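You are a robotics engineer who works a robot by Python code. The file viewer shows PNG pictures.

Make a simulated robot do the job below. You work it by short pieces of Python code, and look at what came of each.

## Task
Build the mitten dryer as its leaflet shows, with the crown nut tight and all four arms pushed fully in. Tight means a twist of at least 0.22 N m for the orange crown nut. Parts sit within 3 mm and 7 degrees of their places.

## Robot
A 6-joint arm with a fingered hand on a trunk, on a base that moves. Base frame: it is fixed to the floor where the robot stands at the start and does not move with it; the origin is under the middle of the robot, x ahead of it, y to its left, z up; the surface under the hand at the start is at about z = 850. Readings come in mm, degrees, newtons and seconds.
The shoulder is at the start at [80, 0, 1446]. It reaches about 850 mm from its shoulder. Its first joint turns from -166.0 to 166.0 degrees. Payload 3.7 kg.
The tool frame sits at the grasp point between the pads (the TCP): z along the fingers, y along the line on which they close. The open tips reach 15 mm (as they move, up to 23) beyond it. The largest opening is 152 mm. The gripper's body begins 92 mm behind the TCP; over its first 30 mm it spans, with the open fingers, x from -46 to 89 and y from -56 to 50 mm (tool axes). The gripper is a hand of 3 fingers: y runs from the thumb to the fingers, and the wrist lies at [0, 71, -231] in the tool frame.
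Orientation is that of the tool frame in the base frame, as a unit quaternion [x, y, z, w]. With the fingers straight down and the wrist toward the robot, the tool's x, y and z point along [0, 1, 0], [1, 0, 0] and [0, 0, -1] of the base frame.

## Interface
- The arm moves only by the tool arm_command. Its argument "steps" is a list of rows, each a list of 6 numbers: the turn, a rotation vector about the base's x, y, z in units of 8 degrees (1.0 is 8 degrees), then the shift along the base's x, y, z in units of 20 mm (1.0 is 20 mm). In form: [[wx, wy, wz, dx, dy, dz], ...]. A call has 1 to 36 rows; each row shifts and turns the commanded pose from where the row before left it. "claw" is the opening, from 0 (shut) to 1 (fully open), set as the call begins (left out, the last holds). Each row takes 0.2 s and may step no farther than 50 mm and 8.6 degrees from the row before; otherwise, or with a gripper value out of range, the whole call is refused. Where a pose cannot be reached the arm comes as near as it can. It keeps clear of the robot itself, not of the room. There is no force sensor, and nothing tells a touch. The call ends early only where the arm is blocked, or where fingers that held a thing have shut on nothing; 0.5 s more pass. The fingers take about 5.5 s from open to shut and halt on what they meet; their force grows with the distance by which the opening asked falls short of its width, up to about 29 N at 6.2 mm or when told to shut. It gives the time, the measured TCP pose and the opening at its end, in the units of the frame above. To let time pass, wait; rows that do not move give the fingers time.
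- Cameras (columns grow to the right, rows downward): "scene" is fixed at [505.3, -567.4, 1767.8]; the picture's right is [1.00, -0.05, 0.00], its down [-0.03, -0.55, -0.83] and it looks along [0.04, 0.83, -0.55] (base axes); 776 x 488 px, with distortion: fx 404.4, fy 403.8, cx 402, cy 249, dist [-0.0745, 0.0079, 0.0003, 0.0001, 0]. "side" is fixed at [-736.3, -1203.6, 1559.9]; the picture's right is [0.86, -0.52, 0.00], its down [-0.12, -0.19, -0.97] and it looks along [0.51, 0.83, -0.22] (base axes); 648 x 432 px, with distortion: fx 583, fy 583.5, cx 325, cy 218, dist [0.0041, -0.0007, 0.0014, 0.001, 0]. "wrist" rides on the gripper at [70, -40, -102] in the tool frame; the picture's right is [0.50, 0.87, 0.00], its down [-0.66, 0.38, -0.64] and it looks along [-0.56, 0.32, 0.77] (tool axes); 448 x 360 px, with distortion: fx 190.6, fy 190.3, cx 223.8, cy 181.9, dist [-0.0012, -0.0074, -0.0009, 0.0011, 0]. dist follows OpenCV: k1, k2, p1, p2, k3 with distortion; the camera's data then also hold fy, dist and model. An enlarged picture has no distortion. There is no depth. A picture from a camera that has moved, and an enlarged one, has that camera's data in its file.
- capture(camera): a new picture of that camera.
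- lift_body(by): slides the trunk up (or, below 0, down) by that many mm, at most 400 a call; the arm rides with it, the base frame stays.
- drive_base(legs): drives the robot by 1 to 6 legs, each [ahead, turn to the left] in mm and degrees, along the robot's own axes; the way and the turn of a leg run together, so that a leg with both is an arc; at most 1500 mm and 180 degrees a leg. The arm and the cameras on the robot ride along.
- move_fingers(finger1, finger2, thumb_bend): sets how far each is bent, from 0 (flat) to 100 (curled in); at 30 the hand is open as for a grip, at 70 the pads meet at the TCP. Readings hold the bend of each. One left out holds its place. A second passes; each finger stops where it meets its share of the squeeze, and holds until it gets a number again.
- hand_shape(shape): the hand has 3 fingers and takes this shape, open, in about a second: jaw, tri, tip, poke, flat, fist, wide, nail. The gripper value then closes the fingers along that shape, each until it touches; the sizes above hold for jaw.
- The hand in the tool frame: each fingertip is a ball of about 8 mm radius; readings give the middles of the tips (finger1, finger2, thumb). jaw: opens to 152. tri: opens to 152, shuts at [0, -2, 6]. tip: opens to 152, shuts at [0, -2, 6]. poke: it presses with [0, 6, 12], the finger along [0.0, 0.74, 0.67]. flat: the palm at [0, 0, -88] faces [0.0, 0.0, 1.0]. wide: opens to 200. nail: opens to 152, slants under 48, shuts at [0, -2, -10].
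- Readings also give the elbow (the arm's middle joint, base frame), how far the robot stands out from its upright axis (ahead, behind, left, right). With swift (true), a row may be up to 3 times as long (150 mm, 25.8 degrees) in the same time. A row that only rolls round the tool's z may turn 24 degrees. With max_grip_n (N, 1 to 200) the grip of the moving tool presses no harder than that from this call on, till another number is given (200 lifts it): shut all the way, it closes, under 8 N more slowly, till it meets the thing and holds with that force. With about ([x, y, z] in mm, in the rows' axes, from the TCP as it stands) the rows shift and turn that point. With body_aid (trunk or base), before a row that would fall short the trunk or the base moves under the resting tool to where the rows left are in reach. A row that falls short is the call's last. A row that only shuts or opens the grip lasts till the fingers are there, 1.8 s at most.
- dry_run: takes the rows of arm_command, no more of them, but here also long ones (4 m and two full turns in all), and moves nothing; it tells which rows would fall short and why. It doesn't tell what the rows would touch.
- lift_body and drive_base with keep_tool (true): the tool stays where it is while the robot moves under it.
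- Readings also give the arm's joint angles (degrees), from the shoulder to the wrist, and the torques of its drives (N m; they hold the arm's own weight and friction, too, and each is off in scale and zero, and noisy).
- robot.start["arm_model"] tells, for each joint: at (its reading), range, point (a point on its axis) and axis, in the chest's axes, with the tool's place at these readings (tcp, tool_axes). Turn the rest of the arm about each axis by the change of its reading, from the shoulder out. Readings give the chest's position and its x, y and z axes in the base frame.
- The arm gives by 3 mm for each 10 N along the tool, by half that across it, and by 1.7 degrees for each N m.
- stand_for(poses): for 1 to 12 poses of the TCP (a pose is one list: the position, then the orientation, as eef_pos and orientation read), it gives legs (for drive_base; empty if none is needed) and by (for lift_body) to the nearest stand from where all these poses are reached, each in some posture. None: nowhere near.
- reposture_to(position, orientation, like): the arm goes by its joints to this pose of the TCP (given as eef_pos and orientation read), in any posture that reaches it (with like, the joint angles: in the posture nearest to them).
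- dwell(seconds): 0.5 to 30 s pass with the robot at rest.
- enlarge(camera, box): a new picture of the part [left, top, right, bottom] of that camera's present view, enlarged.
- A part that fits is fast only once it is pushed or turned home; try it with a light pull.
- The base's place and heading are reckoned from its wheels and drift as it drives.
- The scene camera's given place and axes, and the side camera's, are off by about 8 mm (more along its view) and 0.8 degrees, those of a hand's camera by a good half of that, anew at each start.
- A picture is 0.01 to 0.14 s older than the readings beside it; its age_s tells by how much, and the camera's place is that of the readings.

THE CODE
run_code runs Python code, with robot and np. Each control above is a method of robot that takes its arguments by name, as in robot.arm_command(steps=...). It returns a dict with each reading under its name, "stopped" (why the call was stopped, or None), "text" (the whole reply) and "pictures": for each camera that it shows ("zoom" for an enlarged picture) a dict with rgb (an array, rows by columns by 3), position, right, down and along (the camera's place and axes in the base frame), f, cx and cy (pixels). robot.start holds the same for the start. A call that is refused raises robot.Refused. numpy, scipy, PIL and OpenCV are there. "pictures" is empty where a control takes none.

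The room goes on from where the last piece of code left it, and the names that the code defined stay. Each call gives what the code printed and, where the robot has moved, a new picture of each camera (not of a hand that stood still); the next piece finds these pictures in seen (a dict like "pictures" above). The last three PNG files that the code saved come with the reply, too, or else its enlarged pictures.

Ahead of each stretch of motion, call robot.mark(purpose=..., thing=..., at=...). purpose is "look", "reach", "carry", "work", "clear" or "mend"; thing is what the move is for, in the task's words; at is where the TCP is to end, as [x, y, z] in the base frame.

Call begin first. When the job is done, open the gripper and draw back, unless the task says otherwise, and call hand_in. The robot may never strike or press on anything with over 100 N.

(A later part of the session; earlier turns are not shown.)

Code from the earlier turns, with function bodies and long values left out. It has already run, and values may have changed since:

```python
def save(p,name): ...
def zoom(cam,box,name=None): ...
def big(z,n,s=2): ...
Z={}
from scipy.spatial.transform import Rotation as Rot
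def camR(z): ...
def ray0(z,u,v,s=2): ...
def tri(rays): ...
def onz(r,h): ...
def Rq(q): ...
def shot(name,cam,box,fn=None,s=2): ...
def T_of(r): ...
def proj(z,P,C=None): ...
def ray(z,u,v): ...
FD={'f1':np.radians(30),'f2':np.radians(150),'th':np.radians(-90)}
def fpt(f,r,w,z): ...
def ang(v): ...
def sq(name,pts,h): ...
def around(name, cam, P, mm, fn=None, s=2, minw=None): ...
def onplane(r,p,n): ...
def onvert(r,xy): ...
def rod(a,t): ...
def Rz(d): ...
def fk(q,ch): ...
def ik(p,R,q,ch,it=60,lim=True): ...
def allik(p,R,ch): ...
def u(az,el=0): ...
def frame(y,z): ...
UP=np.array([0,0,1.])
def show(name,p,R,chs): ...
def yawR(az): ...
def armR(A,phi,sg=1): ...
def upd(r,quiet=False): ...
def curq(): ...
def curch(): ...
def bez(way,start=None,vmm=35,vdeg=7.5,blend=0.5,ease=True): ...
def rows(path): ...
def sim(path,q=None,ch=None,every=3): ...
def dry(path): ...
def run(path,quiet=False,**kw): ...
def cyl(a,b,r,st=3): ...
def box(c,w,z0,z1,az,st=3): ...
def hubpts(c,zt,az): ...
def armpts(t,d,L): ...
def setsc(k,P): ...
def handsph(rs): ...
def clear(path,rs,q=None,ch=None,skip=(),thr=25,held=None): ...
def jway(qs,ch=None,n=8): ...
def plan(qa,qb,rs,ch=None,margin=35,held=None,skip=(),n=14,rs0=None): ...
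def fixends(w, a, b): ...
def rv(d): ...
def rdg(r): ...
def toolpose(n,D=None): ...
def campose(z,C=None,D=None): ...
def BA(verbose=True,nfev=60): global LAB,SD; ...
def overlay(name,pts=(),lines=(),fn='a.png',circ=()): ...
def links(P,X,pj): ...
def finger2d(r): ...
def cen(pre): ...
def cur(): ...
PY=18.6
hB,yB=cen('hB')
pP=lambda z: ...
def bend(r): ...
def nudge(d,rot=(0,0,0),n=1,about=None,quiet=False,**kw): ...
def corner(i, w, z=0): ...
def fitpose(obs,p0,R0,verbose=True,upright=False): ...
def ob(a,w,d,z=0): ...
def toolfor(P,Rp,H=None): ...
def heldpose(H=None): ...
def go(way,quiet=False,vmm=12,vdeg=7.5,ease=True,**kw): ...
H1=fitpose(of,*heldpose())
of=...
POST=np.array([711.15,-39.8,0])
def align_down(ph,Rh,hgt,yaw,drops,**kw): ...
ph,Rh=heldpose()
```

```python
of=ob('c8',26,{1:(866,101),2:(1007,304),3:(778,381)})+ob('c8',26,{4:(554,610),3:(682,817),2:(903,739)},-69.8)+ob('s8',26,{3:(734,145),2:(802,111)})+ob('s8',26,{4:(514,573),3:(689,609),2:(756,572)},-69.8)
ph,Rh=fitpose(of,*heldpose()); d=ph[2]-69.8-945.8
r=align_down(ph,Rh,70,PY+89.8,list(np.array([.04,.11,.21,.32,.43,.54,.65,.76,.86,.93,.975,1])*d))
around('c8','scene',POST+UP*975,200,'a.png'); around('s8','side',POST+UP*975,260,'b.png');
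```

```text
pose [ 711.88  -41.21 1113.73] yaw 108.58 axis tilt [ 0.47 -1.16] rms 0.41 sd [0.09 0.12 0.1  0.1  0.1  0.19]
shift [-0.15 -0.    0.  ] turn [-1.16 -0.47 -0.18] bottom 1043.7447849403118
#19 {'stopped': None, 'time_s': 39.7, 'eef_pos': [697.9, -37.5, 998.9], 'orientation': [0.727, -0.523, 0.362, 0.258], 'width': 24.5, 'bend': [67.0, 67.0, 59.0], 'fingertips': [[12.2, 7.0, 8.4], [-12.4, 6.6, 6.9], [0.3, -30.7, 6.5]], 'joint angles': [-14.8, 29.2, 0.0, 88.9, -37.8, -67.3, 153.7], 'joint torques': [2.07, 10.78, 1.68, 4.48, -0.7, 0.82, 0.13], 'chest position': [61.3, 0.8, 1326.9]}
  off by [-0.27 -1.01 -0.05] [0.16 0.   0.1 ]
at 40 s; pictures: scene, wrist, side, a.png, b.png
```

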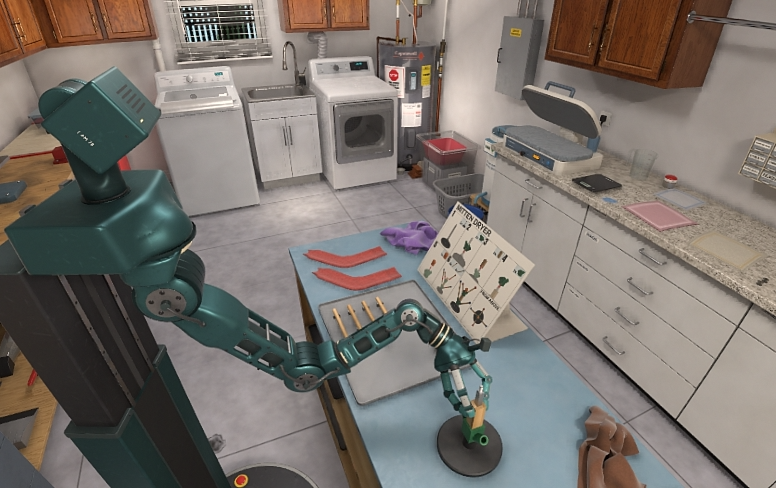

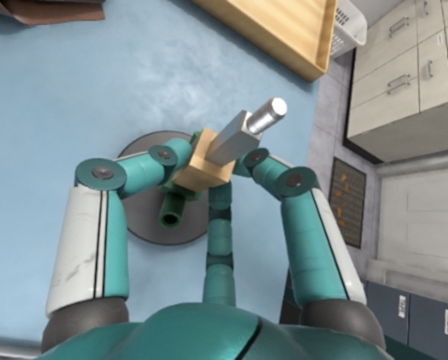

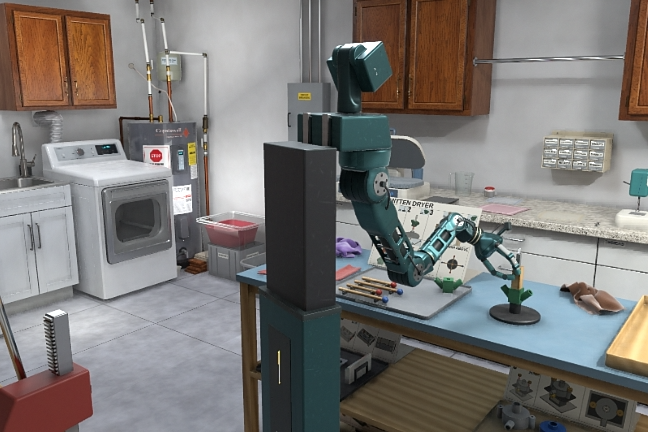

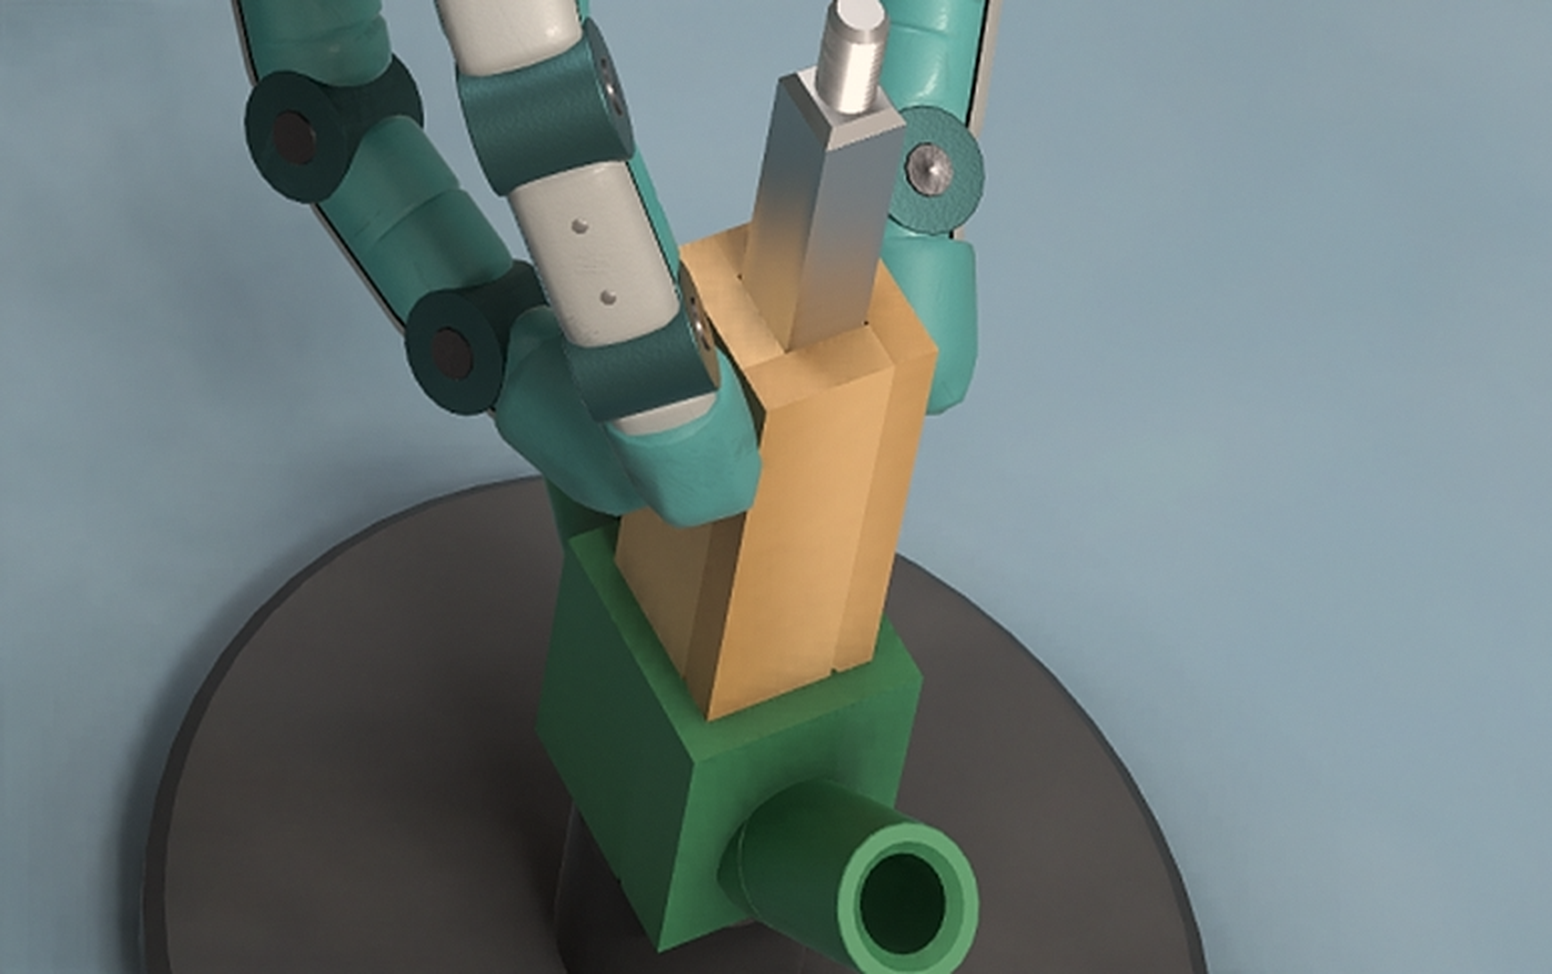

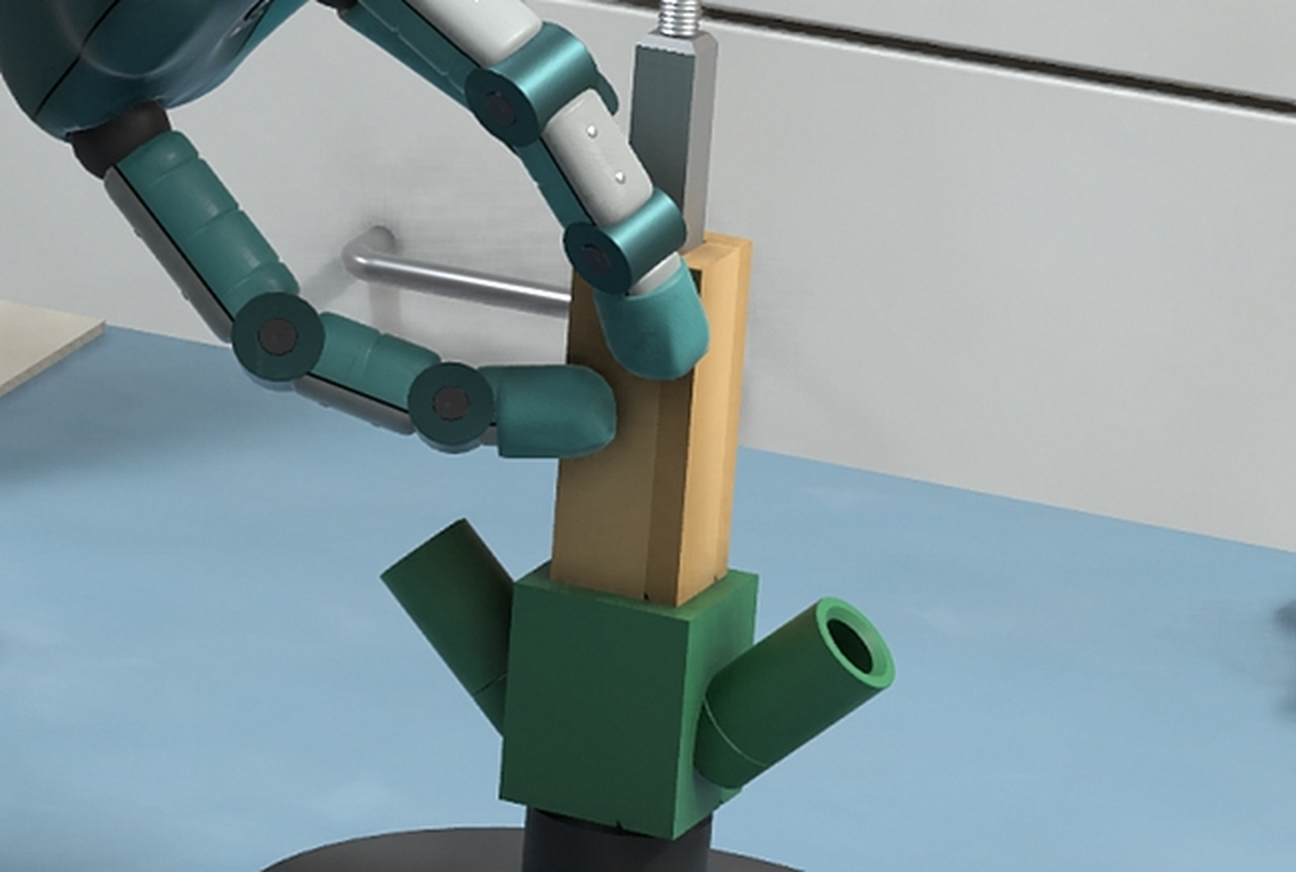

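```python
of=ob('c8',26,{2:(938,349),3:(767,410)})+ob('c8',26,{4:(614,558),3:(707,721),2:(872,660)},-69.8)+ob('s8',26,{3:(702,269),2:(753,240)})+ob('s8',26,{4:(550,579),3:(676,607),2:(726,576)},-69.8)
fitpose(of,*heldpose())
of=ob('c8',36,{2:(922,678),3:(694,764),4:(568,539)})+ob('c8',36,{3:(659,953),4:(536,731)},-45.8)+ob('s8',36,{4:(514,581),3:(690,619),2:(759,575)})+ob('s8',36,{4:(498,798),3:(673,839)},-45.8)
H1=fitpose(of,*H1)
setsc('spacer',box(POST,26,946,1016,PY))
def vis(P,q,ch,rs=(13,13,42)):
    p,R,J,_=fk(q,ch); S=[(p+R@c,r) for n,c,r in handsph(rs) if n not in FD]+[(J[3]+(J[4]-J[3])*t,50) for t in np.linspace(0,1,8)]+[(J[1]+(J[2]-J[1])*t,65) for t in np.linspace(0,1,8)]
    out=[]
    for o in(Z['c1']['position'],Z['s1']['position']):
        d=(o-P)/np.linalg.norm(o-P); out.append(round(min(np.linalg.norm(np.cross(c-P,d))-r if (c-P)@d>0 else 999 for c,r in S)))
    return out
ch=curch()
for t in(25,35,40,45,50):
    R=frame(u(yB+180),-u(yB+90,90-t)); show('pick t%d'%t,np.r_[hB[:2],885]+R@np.array([0,18.5,-6.5]),R,[ch])
    R=frame(u(PY+270),-u(PY+180,90-t))
    for h in(1150,1115,1047):
        s=allik(POST+UP*h+R@np.array([0,18.5,-6.5]),R,ch); print('   put',h,[q.round() for q in s],[vis(POST+UP*(h-30),q,ch) for q in s])
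for c in(ch,(*ch[:2],1400,0),(*ch[:2],1450,0)):
  for h in(1094,1106):
    ok=[az for az in range(60,300,3) if allik(POST+UP*h,yawR(az),c)]; print(c,h,[a for a in ok if a-3 not in ok or a+3 not in ok])
```

```text
pose [ 711.04  -39.99 1015.58] yaw 108.04 axis tilt [0.13 0.03] rms 0.60 sd [0.14 0.15 0.14 0.12 0.13 0.27]
pose [711.27 -39.47 945.18] yaw 108.17 axis tilt [0.08 0.13] rms 0.74 sd [0.12 0.13 0.15 0.19 0.2  0.23]
pick t25 (61.3, 0.8, 1326.9, np.float64(0.005729577932209639)) [[-31, 35, 70, -12, -60, 160]]
   put 1150 [] []
   put 1115 [] []
   put 1047 [] []
pick t35 (61.3, 0.8, 1326.9, np.float64(0.005729577932209639)) [[-35, 33, 69, -24, -56, 163]]
   put 1150 [] []
   put 1115 [] []
   put 1047 [array([  20.,   46.,   81.,   59., -115.,   71.])] [[-2, 44]]
pick t40 (61.3, 0.8, 1326.9, np.float64(0.005729577932209639)) [[-37, 32, 67, -31, -54, 166], [-37, 32, 67, 149, 54, -14]]
   put 1150 [] []
   put 1115 [] []
   put 1047 [array([  21.,   42.,   85.,   61., -112.,   68.])] [[9, 37]]
pick t45 (61.3, 0.8, 1326.9, np.float64(0.005729577932209639)) [[-39, 32, 65, -38, -52, 170], [-39, 32, 65, 142, 52, -10]]
   put 1150 [] []
   put 1115 [array([  22.,   46.,   91.,   67., -114.,   75.])] [[14, 17]]
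   put 1047 [array([  22.,   39.,   87.,   63., -109.,   65.])] [[13, 30]]
pick t50 (61.3, 0.8, 1326.9, np.float64(0.005729577932209639)) [[-41, 32, 62, 134, 50, -6]]
   put 1150 [array([  23.,   47.,   94.,   70., -112.,   76.])] [[19, 5]]
   put 1115 [array([  23.,   43.,   94.,   68., -111.,   71.])] [[17, 12]]
   put 1047 [array([  23.,   37.,   89.,   65., -106.,   61.])] [[13, 22]]
(61.3, 0.8, 1326.9, np.float64(0.005729577932209639)) 1094 [90, 165, 186, 264]
(61.3, 0.8, 1326.9, np.float64(0.005729577932209639)) 1106 [90, 165, 186, 261]
(61.3, 0.8, 1400, 0) 1094 [63, 165, 186, 288]
(61.3, 0.8, 1400, 0) 1106 [63, 165, 186, 288]
(61.3, 0.8, 1450, 0) 1094 [72, 168, 186, 279]
(61.3, 0.8, 1450, 0) 1106 [69, 168, 186, 282]
at 40 s; pictures: none, as the robot has not moved
```

```python
RB=frame(u(yB+180),-u(yB+90,48)); GB=np.r_[hB[:2],884.5]; pB=GB+RB@np.array([0,17.8,-6.8])
p,R=cur()
path=bez([(p+u(PY+90,25)*90,R),(pB+UP*95+np.array([0,-8,0]),RB),(pB+UP*30,RB),(pB,RB)],vmm=28); sim(path); clear(path,(28,28,54),thr=45); dry(path)
R2=frame(u(PY+270),-u(PY+180,48))
for h in(1140,1115,1047): print(allik(POST+UP*h+R2@np.array([0,17.8,-6.8]),R2,(61,1,1407,0)))
```

```text
0 [697. -38. 999.] [-15.  29.  89. -38. -67. 154.] e0.0 dq0 elb [ 332.   51. 1046.] wr [ 571.  113. 1138.]
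3 [ 681.   13. 1022.] [-21.  31.  92. -41. -74. 155.] e0.0 dq3 elb [ 331.   75. 1051.] wr [ 554.  163. 1162.]
6 [ 673.   92. 1020.] [-29.  32.  91. -39. -76. 156.] e0.0 dq2 elb [ 325.  103. 1056.] wr [ 533.  219. 1170.]
9 [673. 170. 998.] [-34.  33.  87. -33. -73. 156.] e0.0 dq2 elb [ 319.  123. 1060.] wr [ 520.  260. 1161.]
12 [674. 228. 947.] [-38.  33.  77. -30. -63. 160.] e0.0 dq4 elb [ 312.  133. 1061.] wr [ 516.  290. 1119.]
15 [674. 231. 890.] [-38.  32.  66. -34. -53. 168.] e0.0 dq2 elb [ 308.  131. 1057.] wr [ 516.  294. 1061.]
clear: {'hubB': (5.8, 'f2', 15), 'post': (12.3, 'f1', 1), 'table': (8.1, 'f2', 15), 'hub1': (23.3, 'f2', 0), 'spacer': (5.5, 'f1', 0)}
dry: every row is in reach
fingertips at the last pose, as now bent (base frame): [[679.0, 217.0, 893.0], [666.0, 230.0, 877.0], [700.0, 250.0, 885.0]]
[array([  21.39,   42.35,   86.75,   62.45, -112.03,   68.73])]
[array([  21.39,   40.19,   85.04,   61.14, -110.2 ,   65.08])]
[array([  21.39,   35.64,   78.09,   58.04, -104.36,   54.69])]
at 40 s; pictures: scene, wrist, side
```

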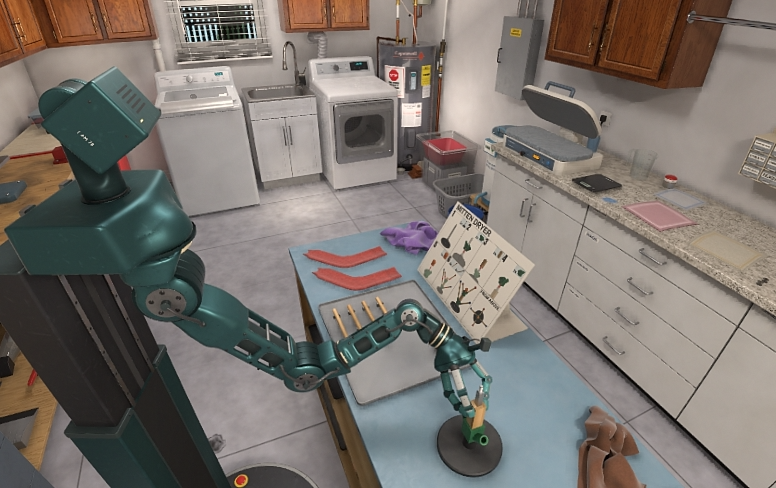

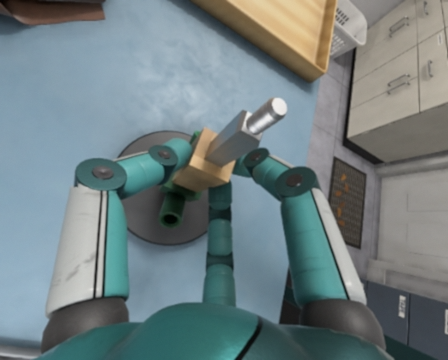

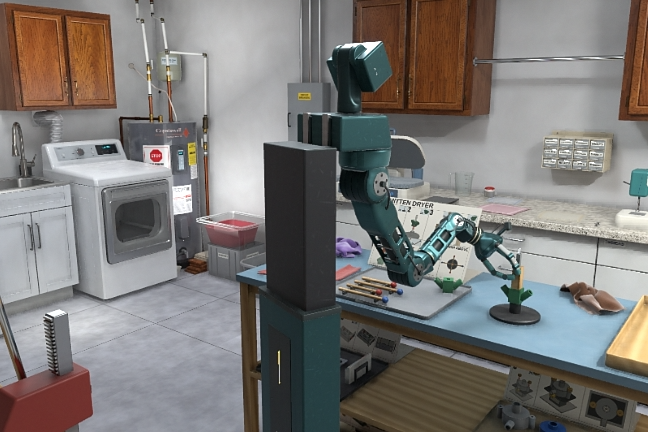

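```python
robot.mark(purpose='clear',thing='wooden spacer',at=(p+u(PY+90,25)*60).round(1).tolist())
r=upd(robot.move_fingers(finger1=bend(28),finger2=bend(28),thumb_bend=bend(56)))
robot.mark(purpose='reach',thing='upper green hub',at=pB.round(1).tolist())
r=run(bez([(p+u(PY+90,25)*90,R),(pB+UP*95+np.array([0,-8,0]),RB),(pB+UP*30,RB),(pB,RB)],vmm=28))
around('w9','wrist',GB,130,'c.png',3);
```

```text
#20 {'stopped': None, 'time_s': 41.0, 'eef_pos': [697.8, -37.9, 998.9], 'orientation': [0.727, -0.523, 0.362, 0.258], 'width': 57.4, 'bend': [61.0, 60.0, 45.0], 'fingertips': [[23.4, 12.9, 5.5], [-22.6, 12.9, 5.8], [0.4, -55.8, 5.7]], 'joint angles': [-14.8, 29.2, 0.0, 88.9, -37.8, -67.3, 153.6], 'joint torques': [2.04, 11.57, 1.68, 4.66, -0.59, 0.82, 0.1], 'chest position': [61.3, 0.6, 1326.9]}
#21 {'stopped': None, 'time_s': 44.6, 'eef_pos': [675.1, 230.9, 888.5], 'orientation': [0.858, -0.367, 0.331, 0.14], 'width': 58.0, 'bend': [60.0, 60.0, 45.0], 'fingertips': [[23.4, 12.9, 5.5], [-22.6, 12.9, 5.8], [0.4, -55.8, 5.7]], 'joint angles': [-38.0, 32.5, 0.0, 65.6, -34.2, -52.8, 167.9], 'joint torques': [2.03, 12.16, 1.74, 5.03, -0.42, 0.71, 0.07], 'chest position': [61.2, 0.6, 1326.9]}
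  off by [ 1.01 -0.85 -0.92] [-0.04 -0.19  0.02]
at 45 s; pictures: scene, wrist, side, c.png
```

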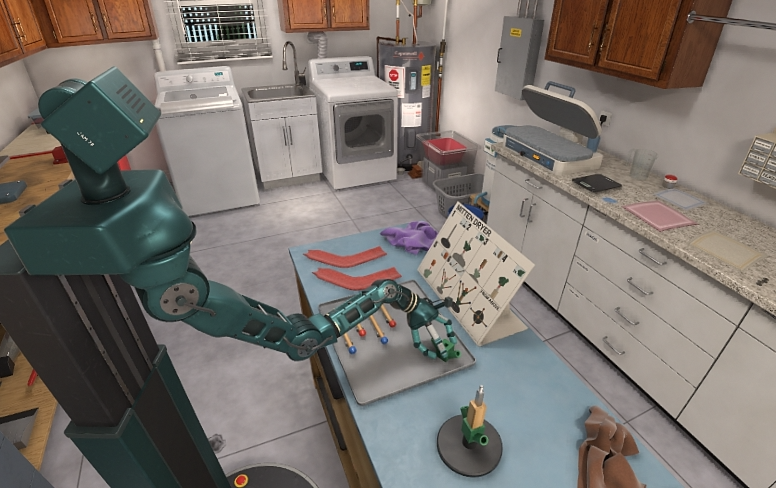

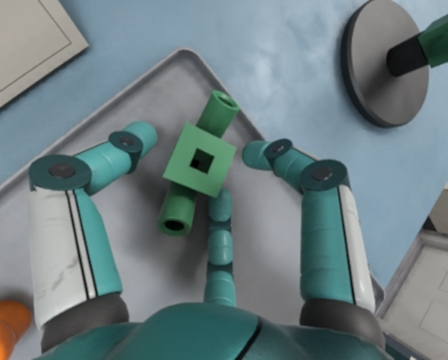

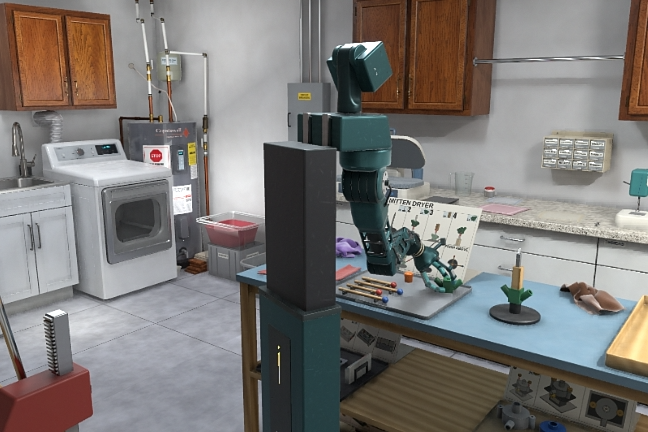

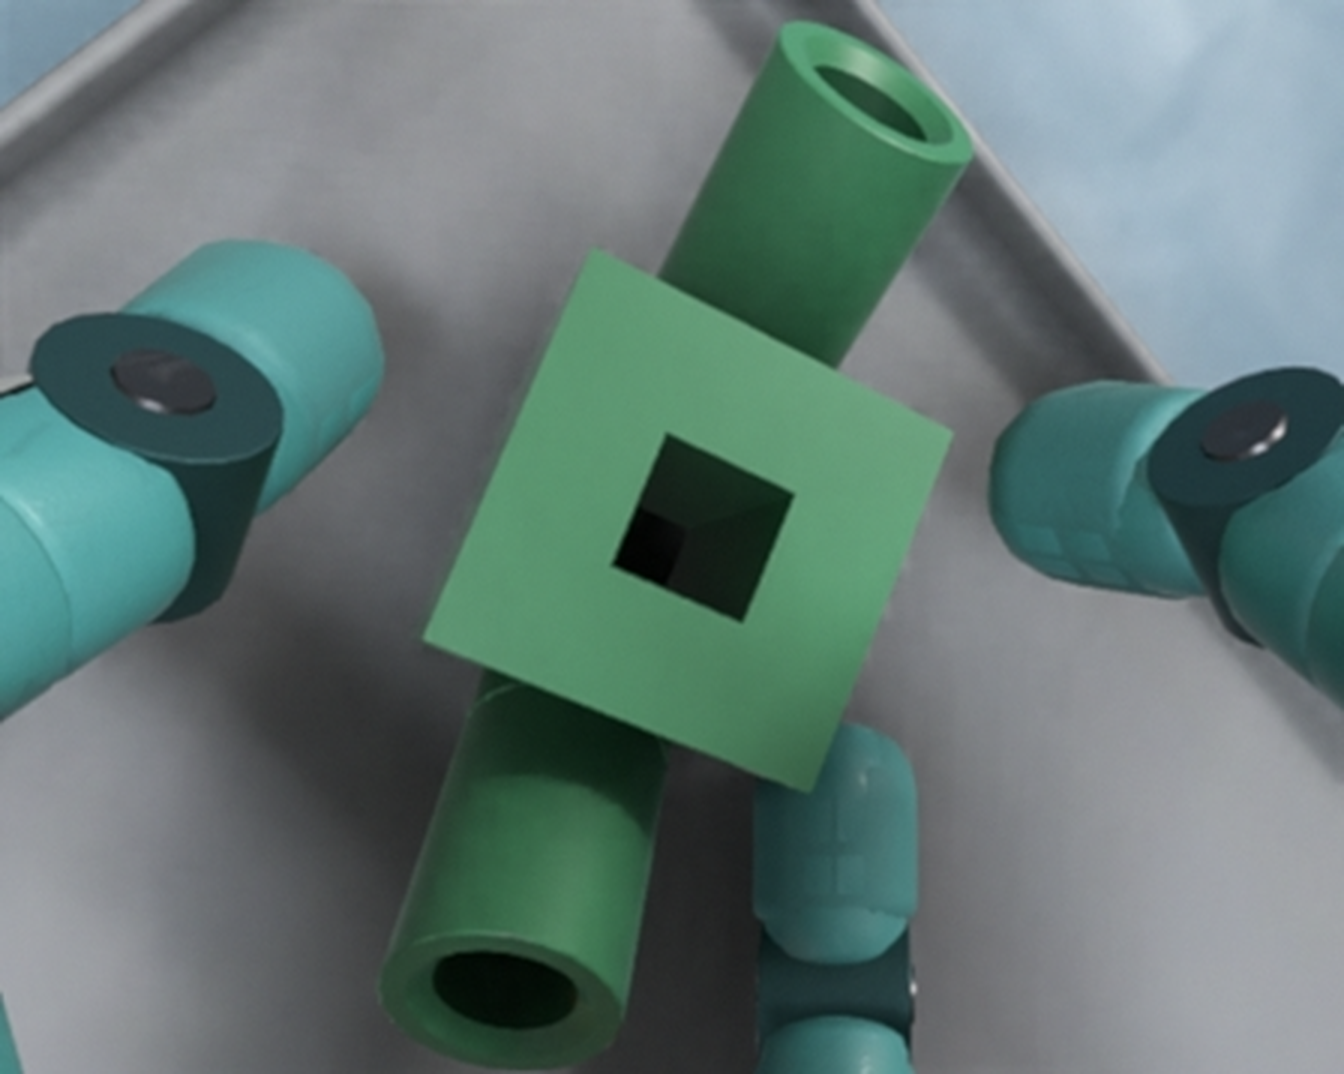

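```python
ow=ob('w9',36,{1:(421,640),2:(592,247),3:(955,432),4:(811,795)})+ob('w9',12.5,{1:(611,565),2:(667,432),3:(796,495),4:(744,624)})
pw,Rw=fitpose(ow,hB,Rz(yB+90),upright=True); HB9=(pw,Rw); p,R=cur(); c=R.T@(pw-Rw[:,2]*15.3-p); print('in tool',c)
assert abs(c[1]+17.8)<2.2
rf=2*(c[1]+18+5.8)-2.3; rt=-(c[1]-18)+5.8-2.8; print(rf,rt)
r=upd(robot.move_fingers(finger1=bend(rf),finger2=bend(rf),thumb_bend=bend(rt)))
around('w10','wrist',GB,130,'c.png',3);
```

```text
pose [689.98 240.99 899.93] yaw 133.92 axis tilt [0. 0.] rms 0.44 sd [0.05 0.08 0.29 0.01 0.01 0.14]
in tool [ -0.67 -18.01   4.83]
9.276470626575712 39.01176468671214
#22 {'stopped': None, 'time_s': 45.8, 'eef_pos': [674.9, 230.8, 888.8], 'orientation': [0.858, -0.367, 0.331, 0.141], 'width': 36.6, 'bend': [63.0, 63.0, 53.0], 'fingertips': [[16.1, 8.6, 9.5], [-16.5, 10.2, 9.6], [0.4, -38.3, 6.1]], 'joint angles': [-38.0, 32.5, 0.0, 65.7, -34.1, -52.9, 167.8], 'joint torques': [1.6, 12.43, 1.68, 4.92, -0.47, 0.6, 0.13], 'chest position': [61.1, 0.7, 1326.9]}
at 46 s; pictures: scene, wrist, side, c.png
```

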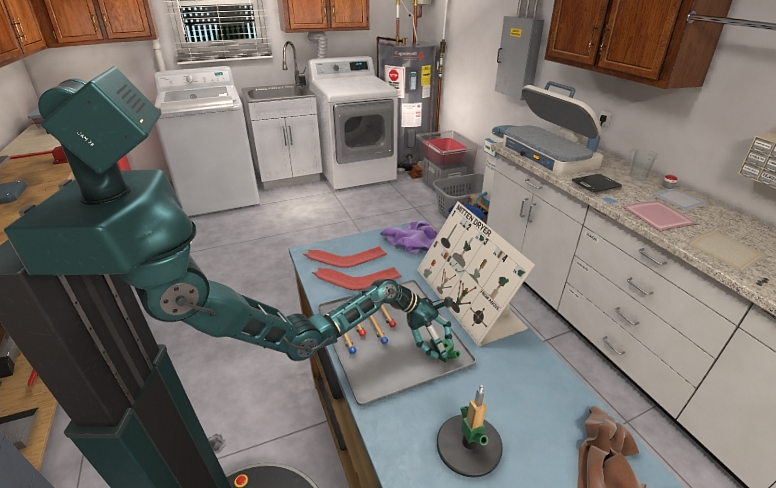

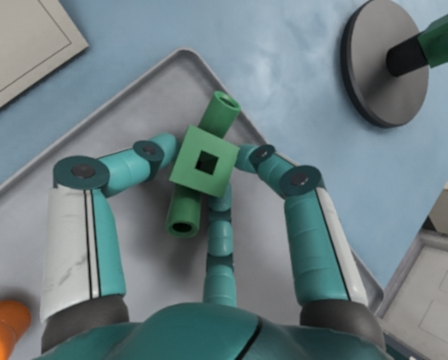

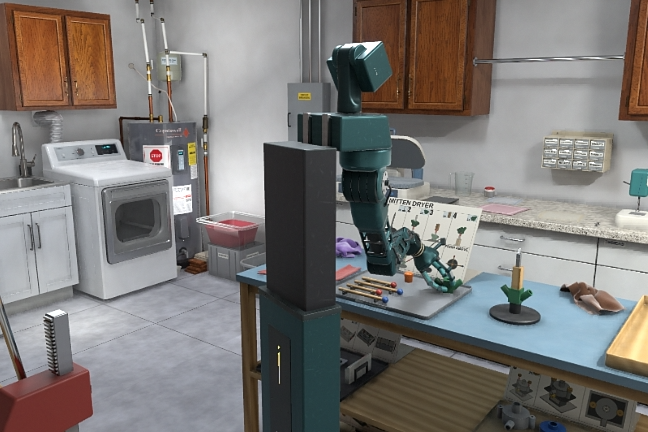

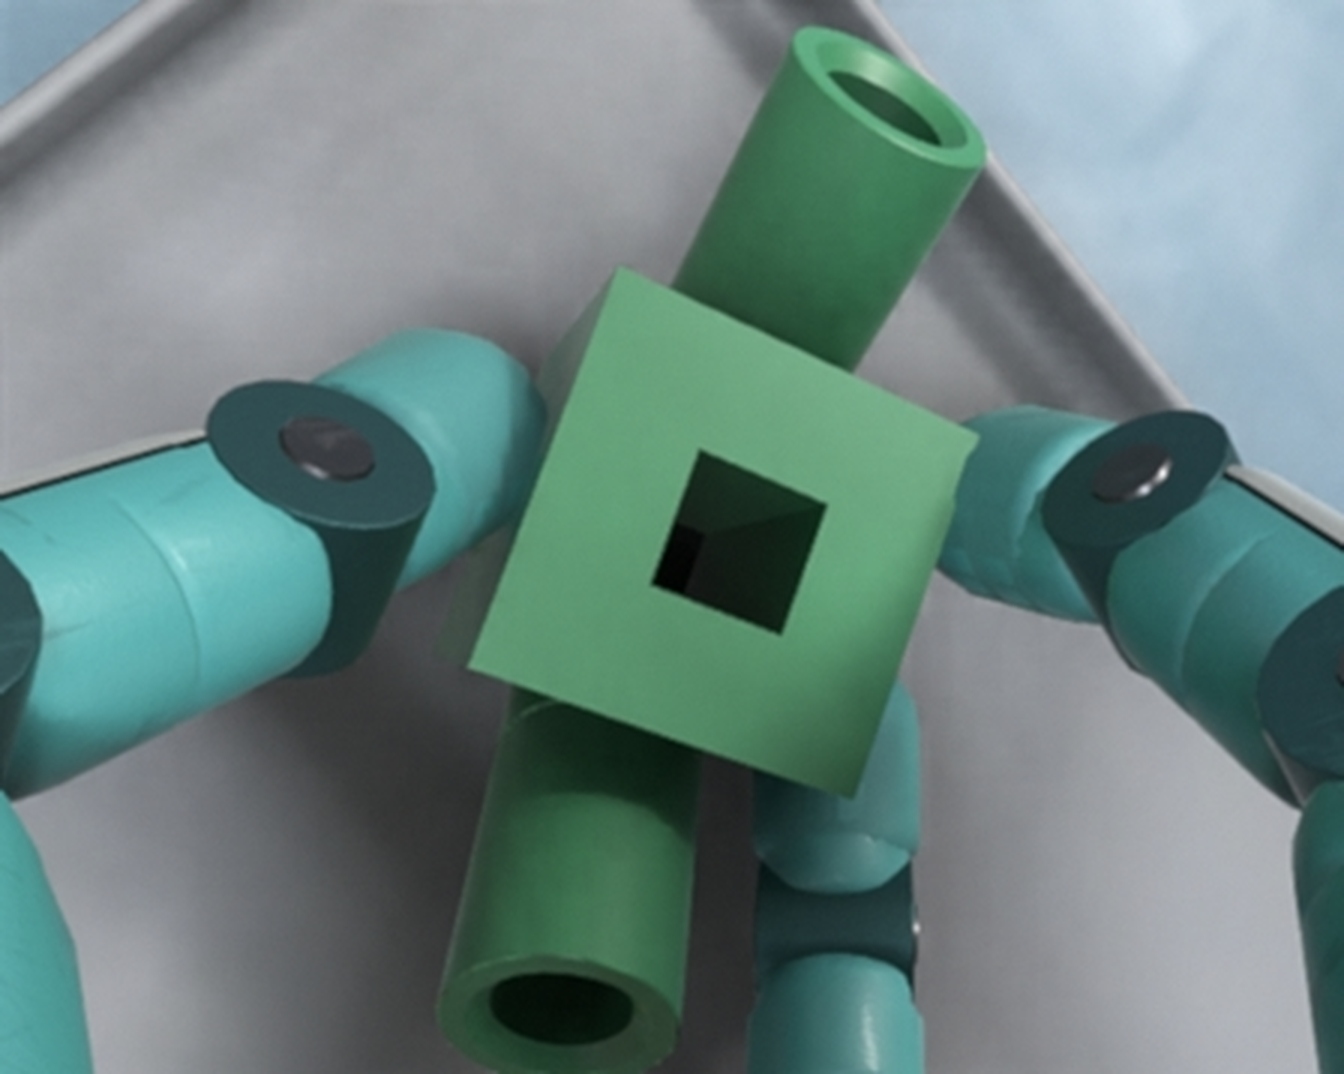

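```python
robot.mark(purpose='carry',thing='upper green hub',at=(POST+UP*1046+R2@np.array([0,15.5,-5])).round(1).tolist())
r=upd(robot.lift_body(by=80))
setsc('hubB',None)
p,R=cur(); Gn=p+R@np.array([0,-16,5])
around('c10','scene',Gn,150,'a.png'); around('s10','side',Gn,200,'b.png'); around('w10','wrist',Gn,130,'c.png',3);
```

```text
#23 {'stopped': None, 'time_s': 47.3, 'eef_pos': [675.3, 231.8, 968.3], 'orientation': [0.858, -0.367, 0.331, 0.141], 'width': 35.8, 'bend': [63.0, 63.0, 53.0], 'fingertips': [[16.1, 8.6, 9.5], [-16.5, 10.2, 9.6], [0.4, -38.3, 6.1]], 'joint angles': [-38.0, 32.6, 0.0, 65.5, -34.2, -52.8, 167.9], 'joint torques': [1.6, 12.94, 1.35, 5.07, -0.59, 0.64, 0.0], 'chest position': [62.4, -0.1, 1406.1]}
at 47 s; pictures: scene, wrist, side, a.png, b.png, c.png
```

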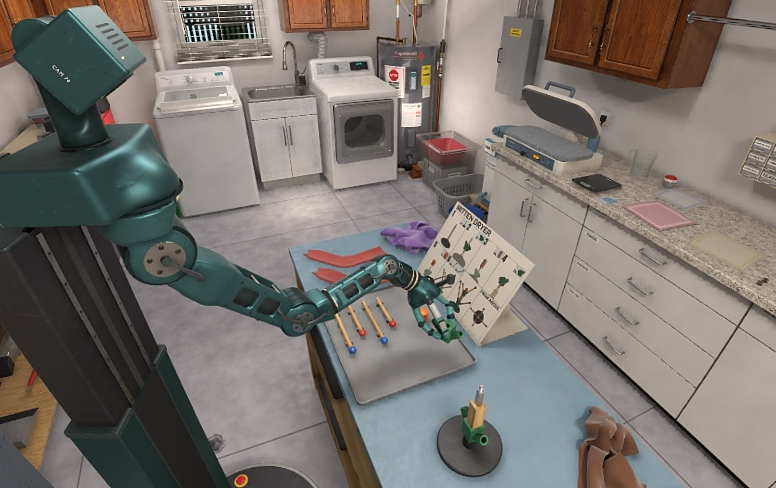

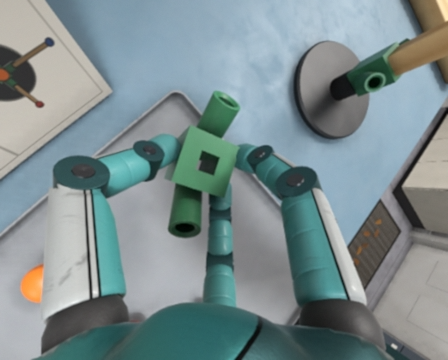

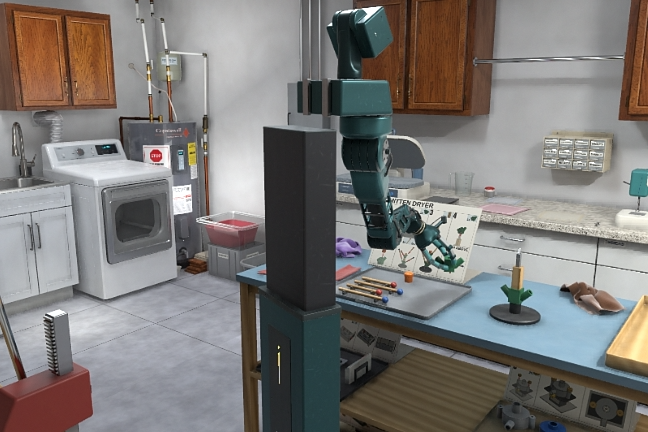

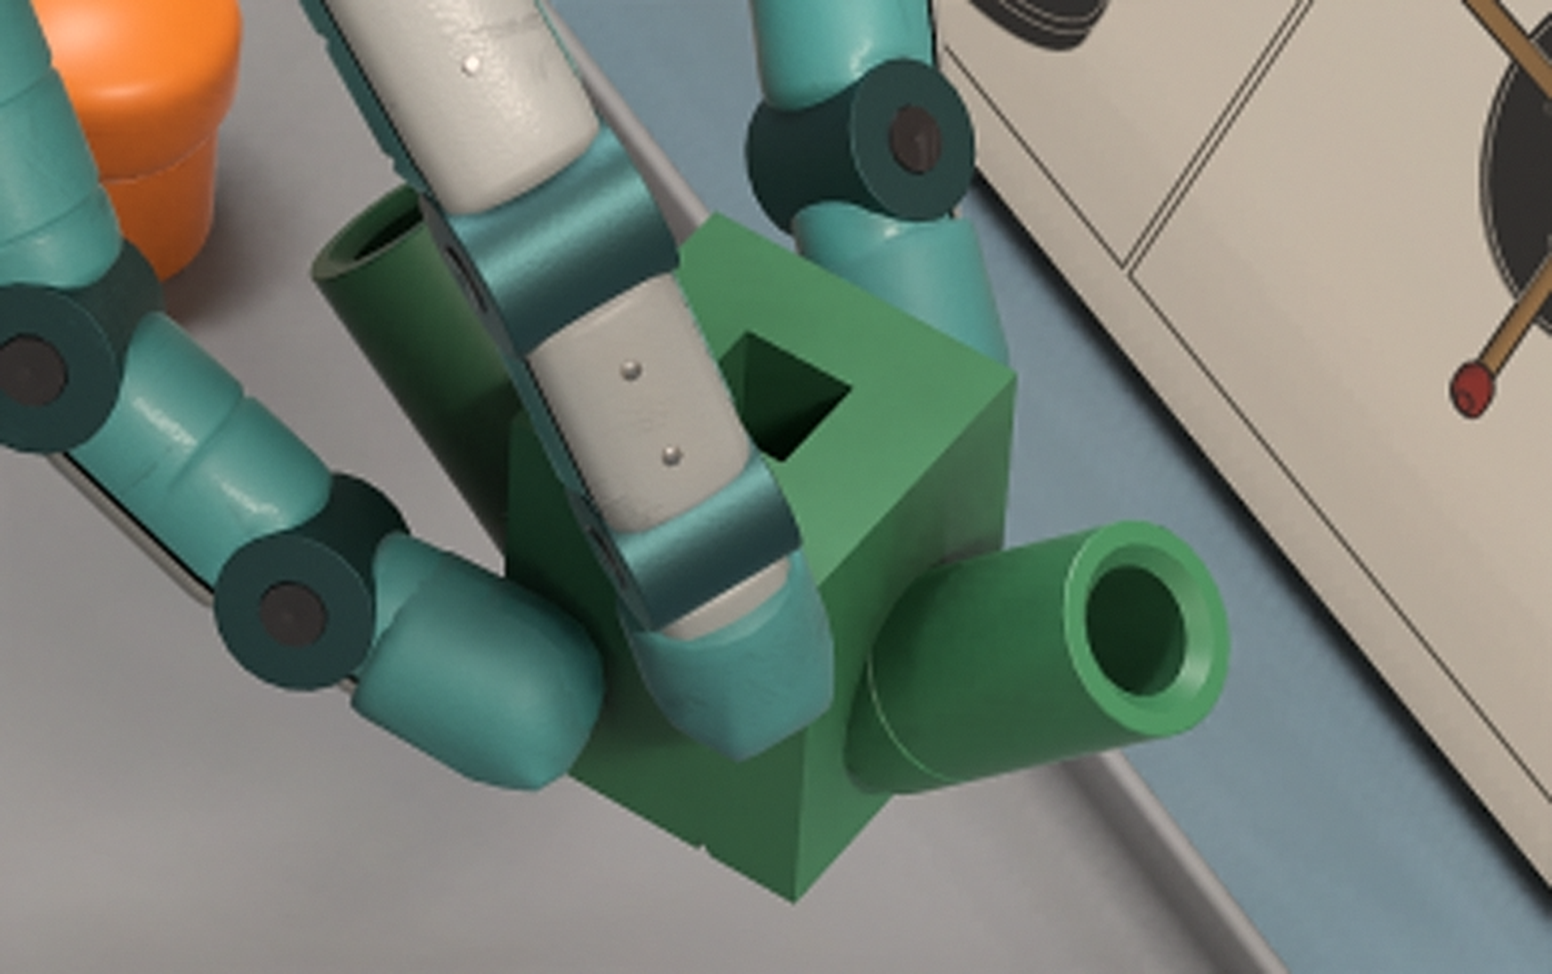

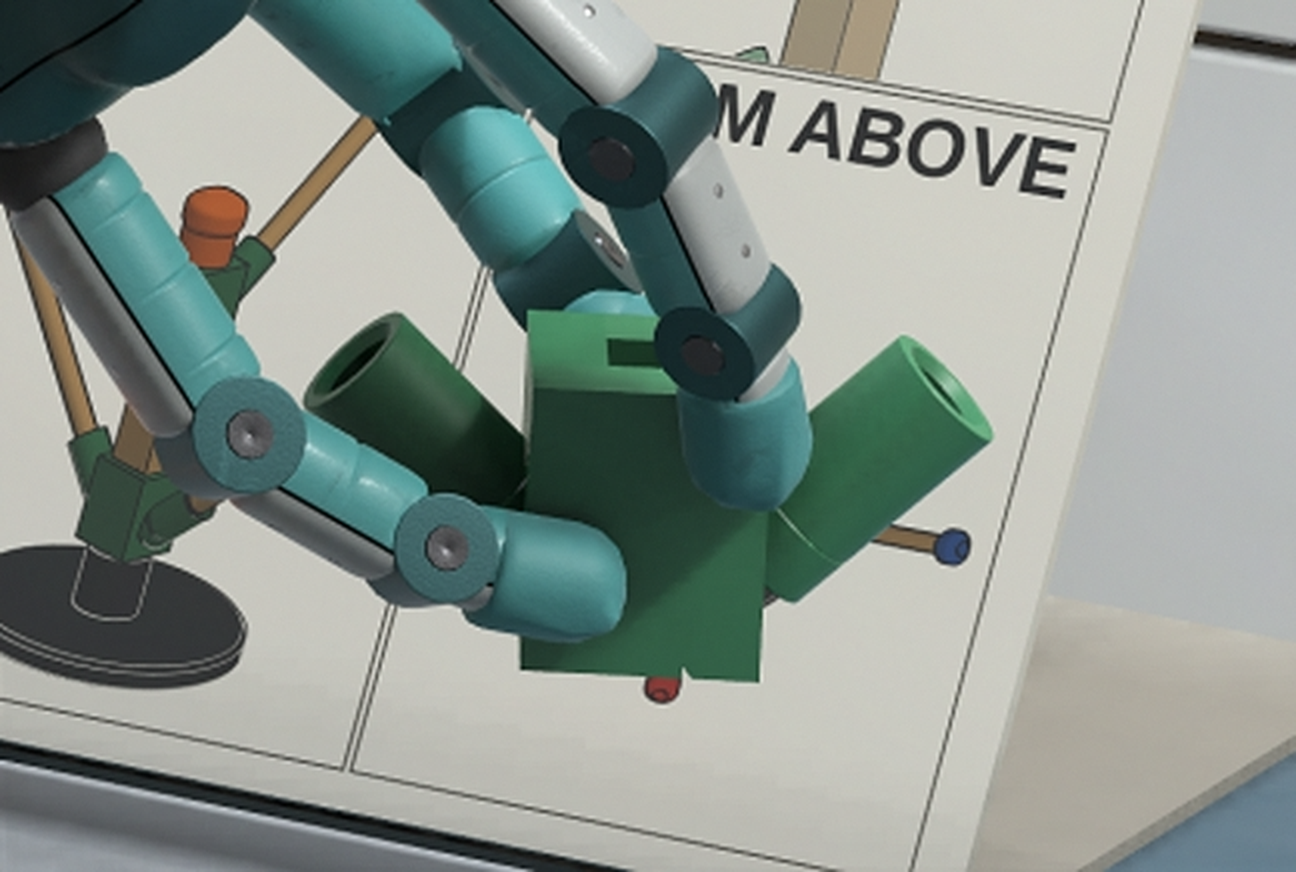

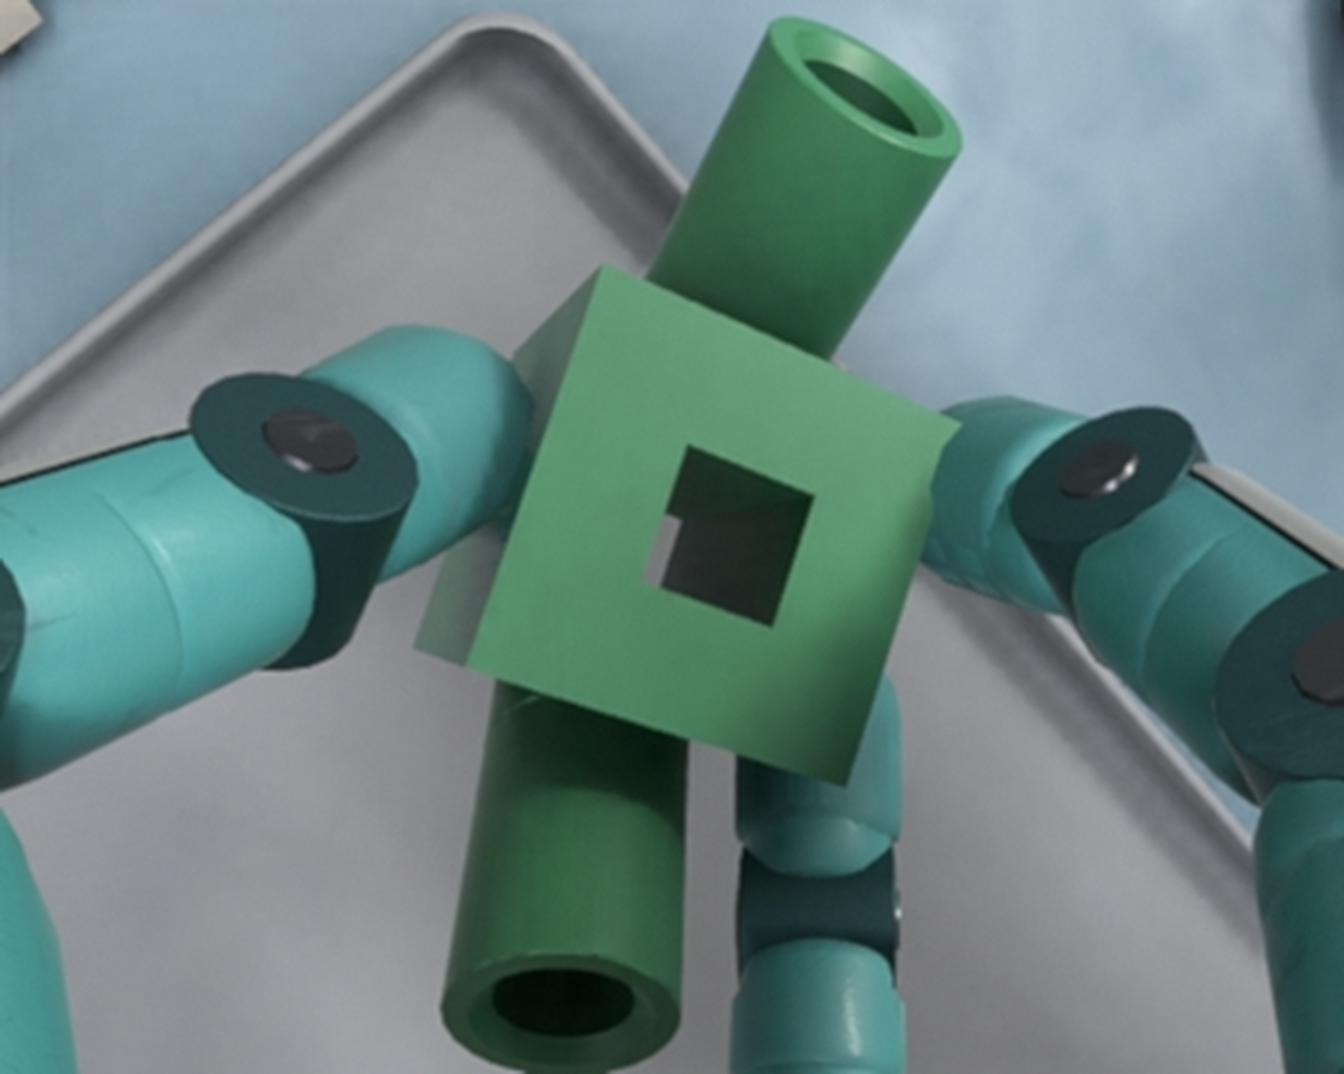

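```python
ow=ob('w10',36,{1:(466,665),2:(603,262),3:(963,424),4:(846,787)})+ob('w10',12.5,{2:(688,444),3:(816,495),4:(773,627)})+ob('w10',36,{1:(413,647),2:(514,355)},-45.8)
of=ob('c10',36,{1:(715,211),2:(1018,375)})+ob('c10',12.5,{1:(749,331),2:(853,388),3:(782,462)})+ob('c10',36,{3:(794,905)},-45.8)+ob('s10',36,{1:(528,310),4:(533,387)})+ob('s10',36,{4:(520,669),3:(759,683)},-45.8)
p,R=cur()
pw,Rw=fitpose(ow,Gn+UP*15,Rz(yB+90)); pf,Rf=fitpose(of,pw,Rw)
HELD=(R.T@(pw-p),R.T@Rot.from_matrix([Rw,Rf]).mean().as_matrix()); print(HELD[0])
hp=hubpts([0,0],0,0)[::25]@HELD[1].T+HELD[0]
tp,tR=toolfor(POST+UP*1130,Rz(PY+180))
path=bez([(p+np.array([0,-70,125]),rv([0,0,22])@R),(tp+UP*30+np.array([0,45,0]),rv([0,0,-8])@tR),(tp+UP*20,tR,.4),(tp,tR)],vmm=32); sim(path,every=2); clear(path,(18,18,38),held=hp,thr=40); dry(path)
```

```text
pose [688.4  237.92 978.69] yaw 137.95 axis tilt [-2.31 -2.58] rms 0.72 sd [0.05 0.09 0.27 0.17 0.16 0.14]
pose [687.48 237.37 978.79] yaw 138.00 axis tilt [-2.07 -2.38] rms 0.53 sd [0.08 0.15 0.12 0.25 0.23 0.26]
[  9.5  -13.96  -5.37]
0 [676. 231. 968.] [-38.  32.  66. -34. -53. 168.] e0.0 dq0 elb [ 310.  131. 1137.] wr [ 518.  294. 1139.]
2 [676. 213. 999.] [-35.  28.  80. -24. -58. 153.] e0.0 dq9 elb [ 300.  111. 1123.] wr [ 512.  261. 1170.]
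4 [ 677.  182. 1052.] [-29.  25.  97.  -8. -67. 133.] e0.0 dq9 elb [ 297.   85. 1112.] wr [ 507.  201. 1223.]
6 [ 682.  136. 1093.] [-19.  25. 108.  10. -79. 116.] e0.0 dq9 elb [ 309.   57. 1111.] wr [ 512.  126. 1264.]
8 [ 692.   82. 1120.] [ -6.  27. 111.  27. -89. 102.] e0.0 dq9 elb [ 329.   21. 1119.] wr [ 527.   44. 1291.]
10 [ 704.   24. 1138.] [  6.  32. 107.  43. -99.  90.] e0.0 dq7 elb [ 352.  -21. 1135.] wr [ 548.  -40. 1310.]
12 [ 711.  -36. 1145.] [  16.   38.   97.   55. -107.   76.] e0.0 dq7 elb [ 369.  -67. 1158.] wr [ 570. -126. 1318.]
14 [ 711.  -55. 1120.] [  19.   37.   92.   57. -108.   69.] e0.0 dq2 elb [ 364.  -78. 1156.] wr [ 576. -152. 1294.]
clear: {'post': (9.0, 'held', 14)}
dry: every row is in reach
fingertips at the last pose, as now bent (base frame): [[731.0, -58.0, 1126.0], [708.0, -67.0, 1104.0], [706.0, -16.0, 1115.0]]
at 47 s; pictures: scene, wrist, side
```

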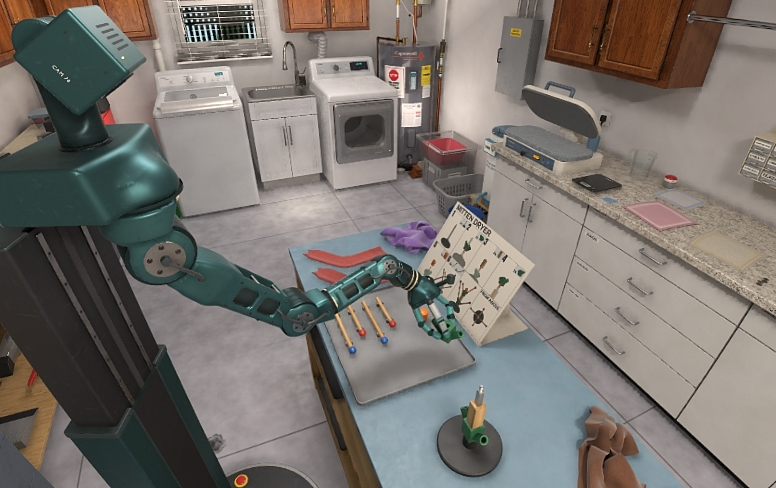

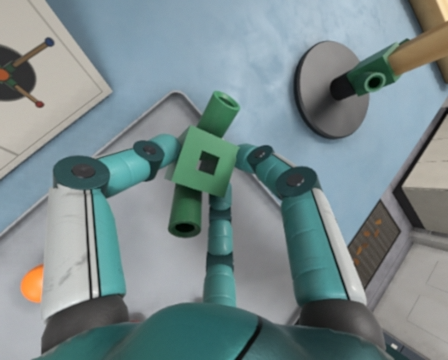

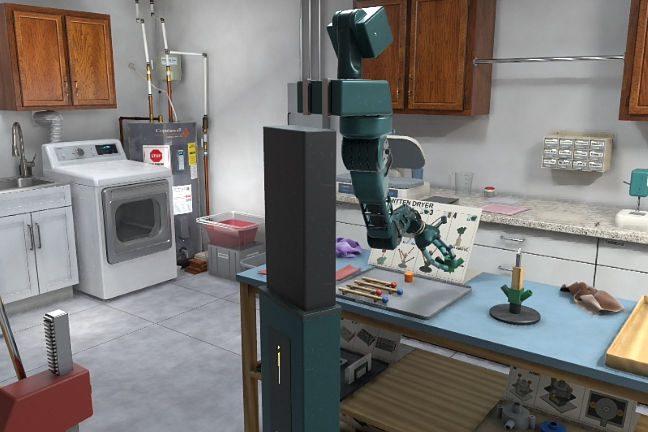

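```python
r=run(path)
ph,Rh=heldpose()
around('c11','scene',ph-UP*30,150,'a.png'); around('s11','side',ph-UP*40,190,'b.png'); around('w11','wrist',ph-UP*14,100,'c.png',3);
```

```text
#24 {'stopped': None, 'time_s': 50.6, 'eef_pos': [708.5, -54.4, 1122.9], 'orientation': [0.924, 0.124, 0.362, -0.017], 'width': 35.8, 'bend': [63.0, 63.0, 53.0], 'fingertips': [[16.1, 8.6, 9.5], [-16.5, 10.2, 9.6], [0.4, -38.3, 6.1]], 'joint angles': [19.3, 37.3, 0.0, 92.3, 56.5, -108.1, 69.1], 'joint torques': [1.78, 12.34, 1.65, 4.14, 0.71, 0.83, 0.1], 'chest position': [62.3, 0.1, 1406.1]}
  off by [-1.91 -0.43  1.43] [-0.1   0.1  -0.31]
at 51 s; pictures: scene, wrist, side, a.png, b.png, c.png
```

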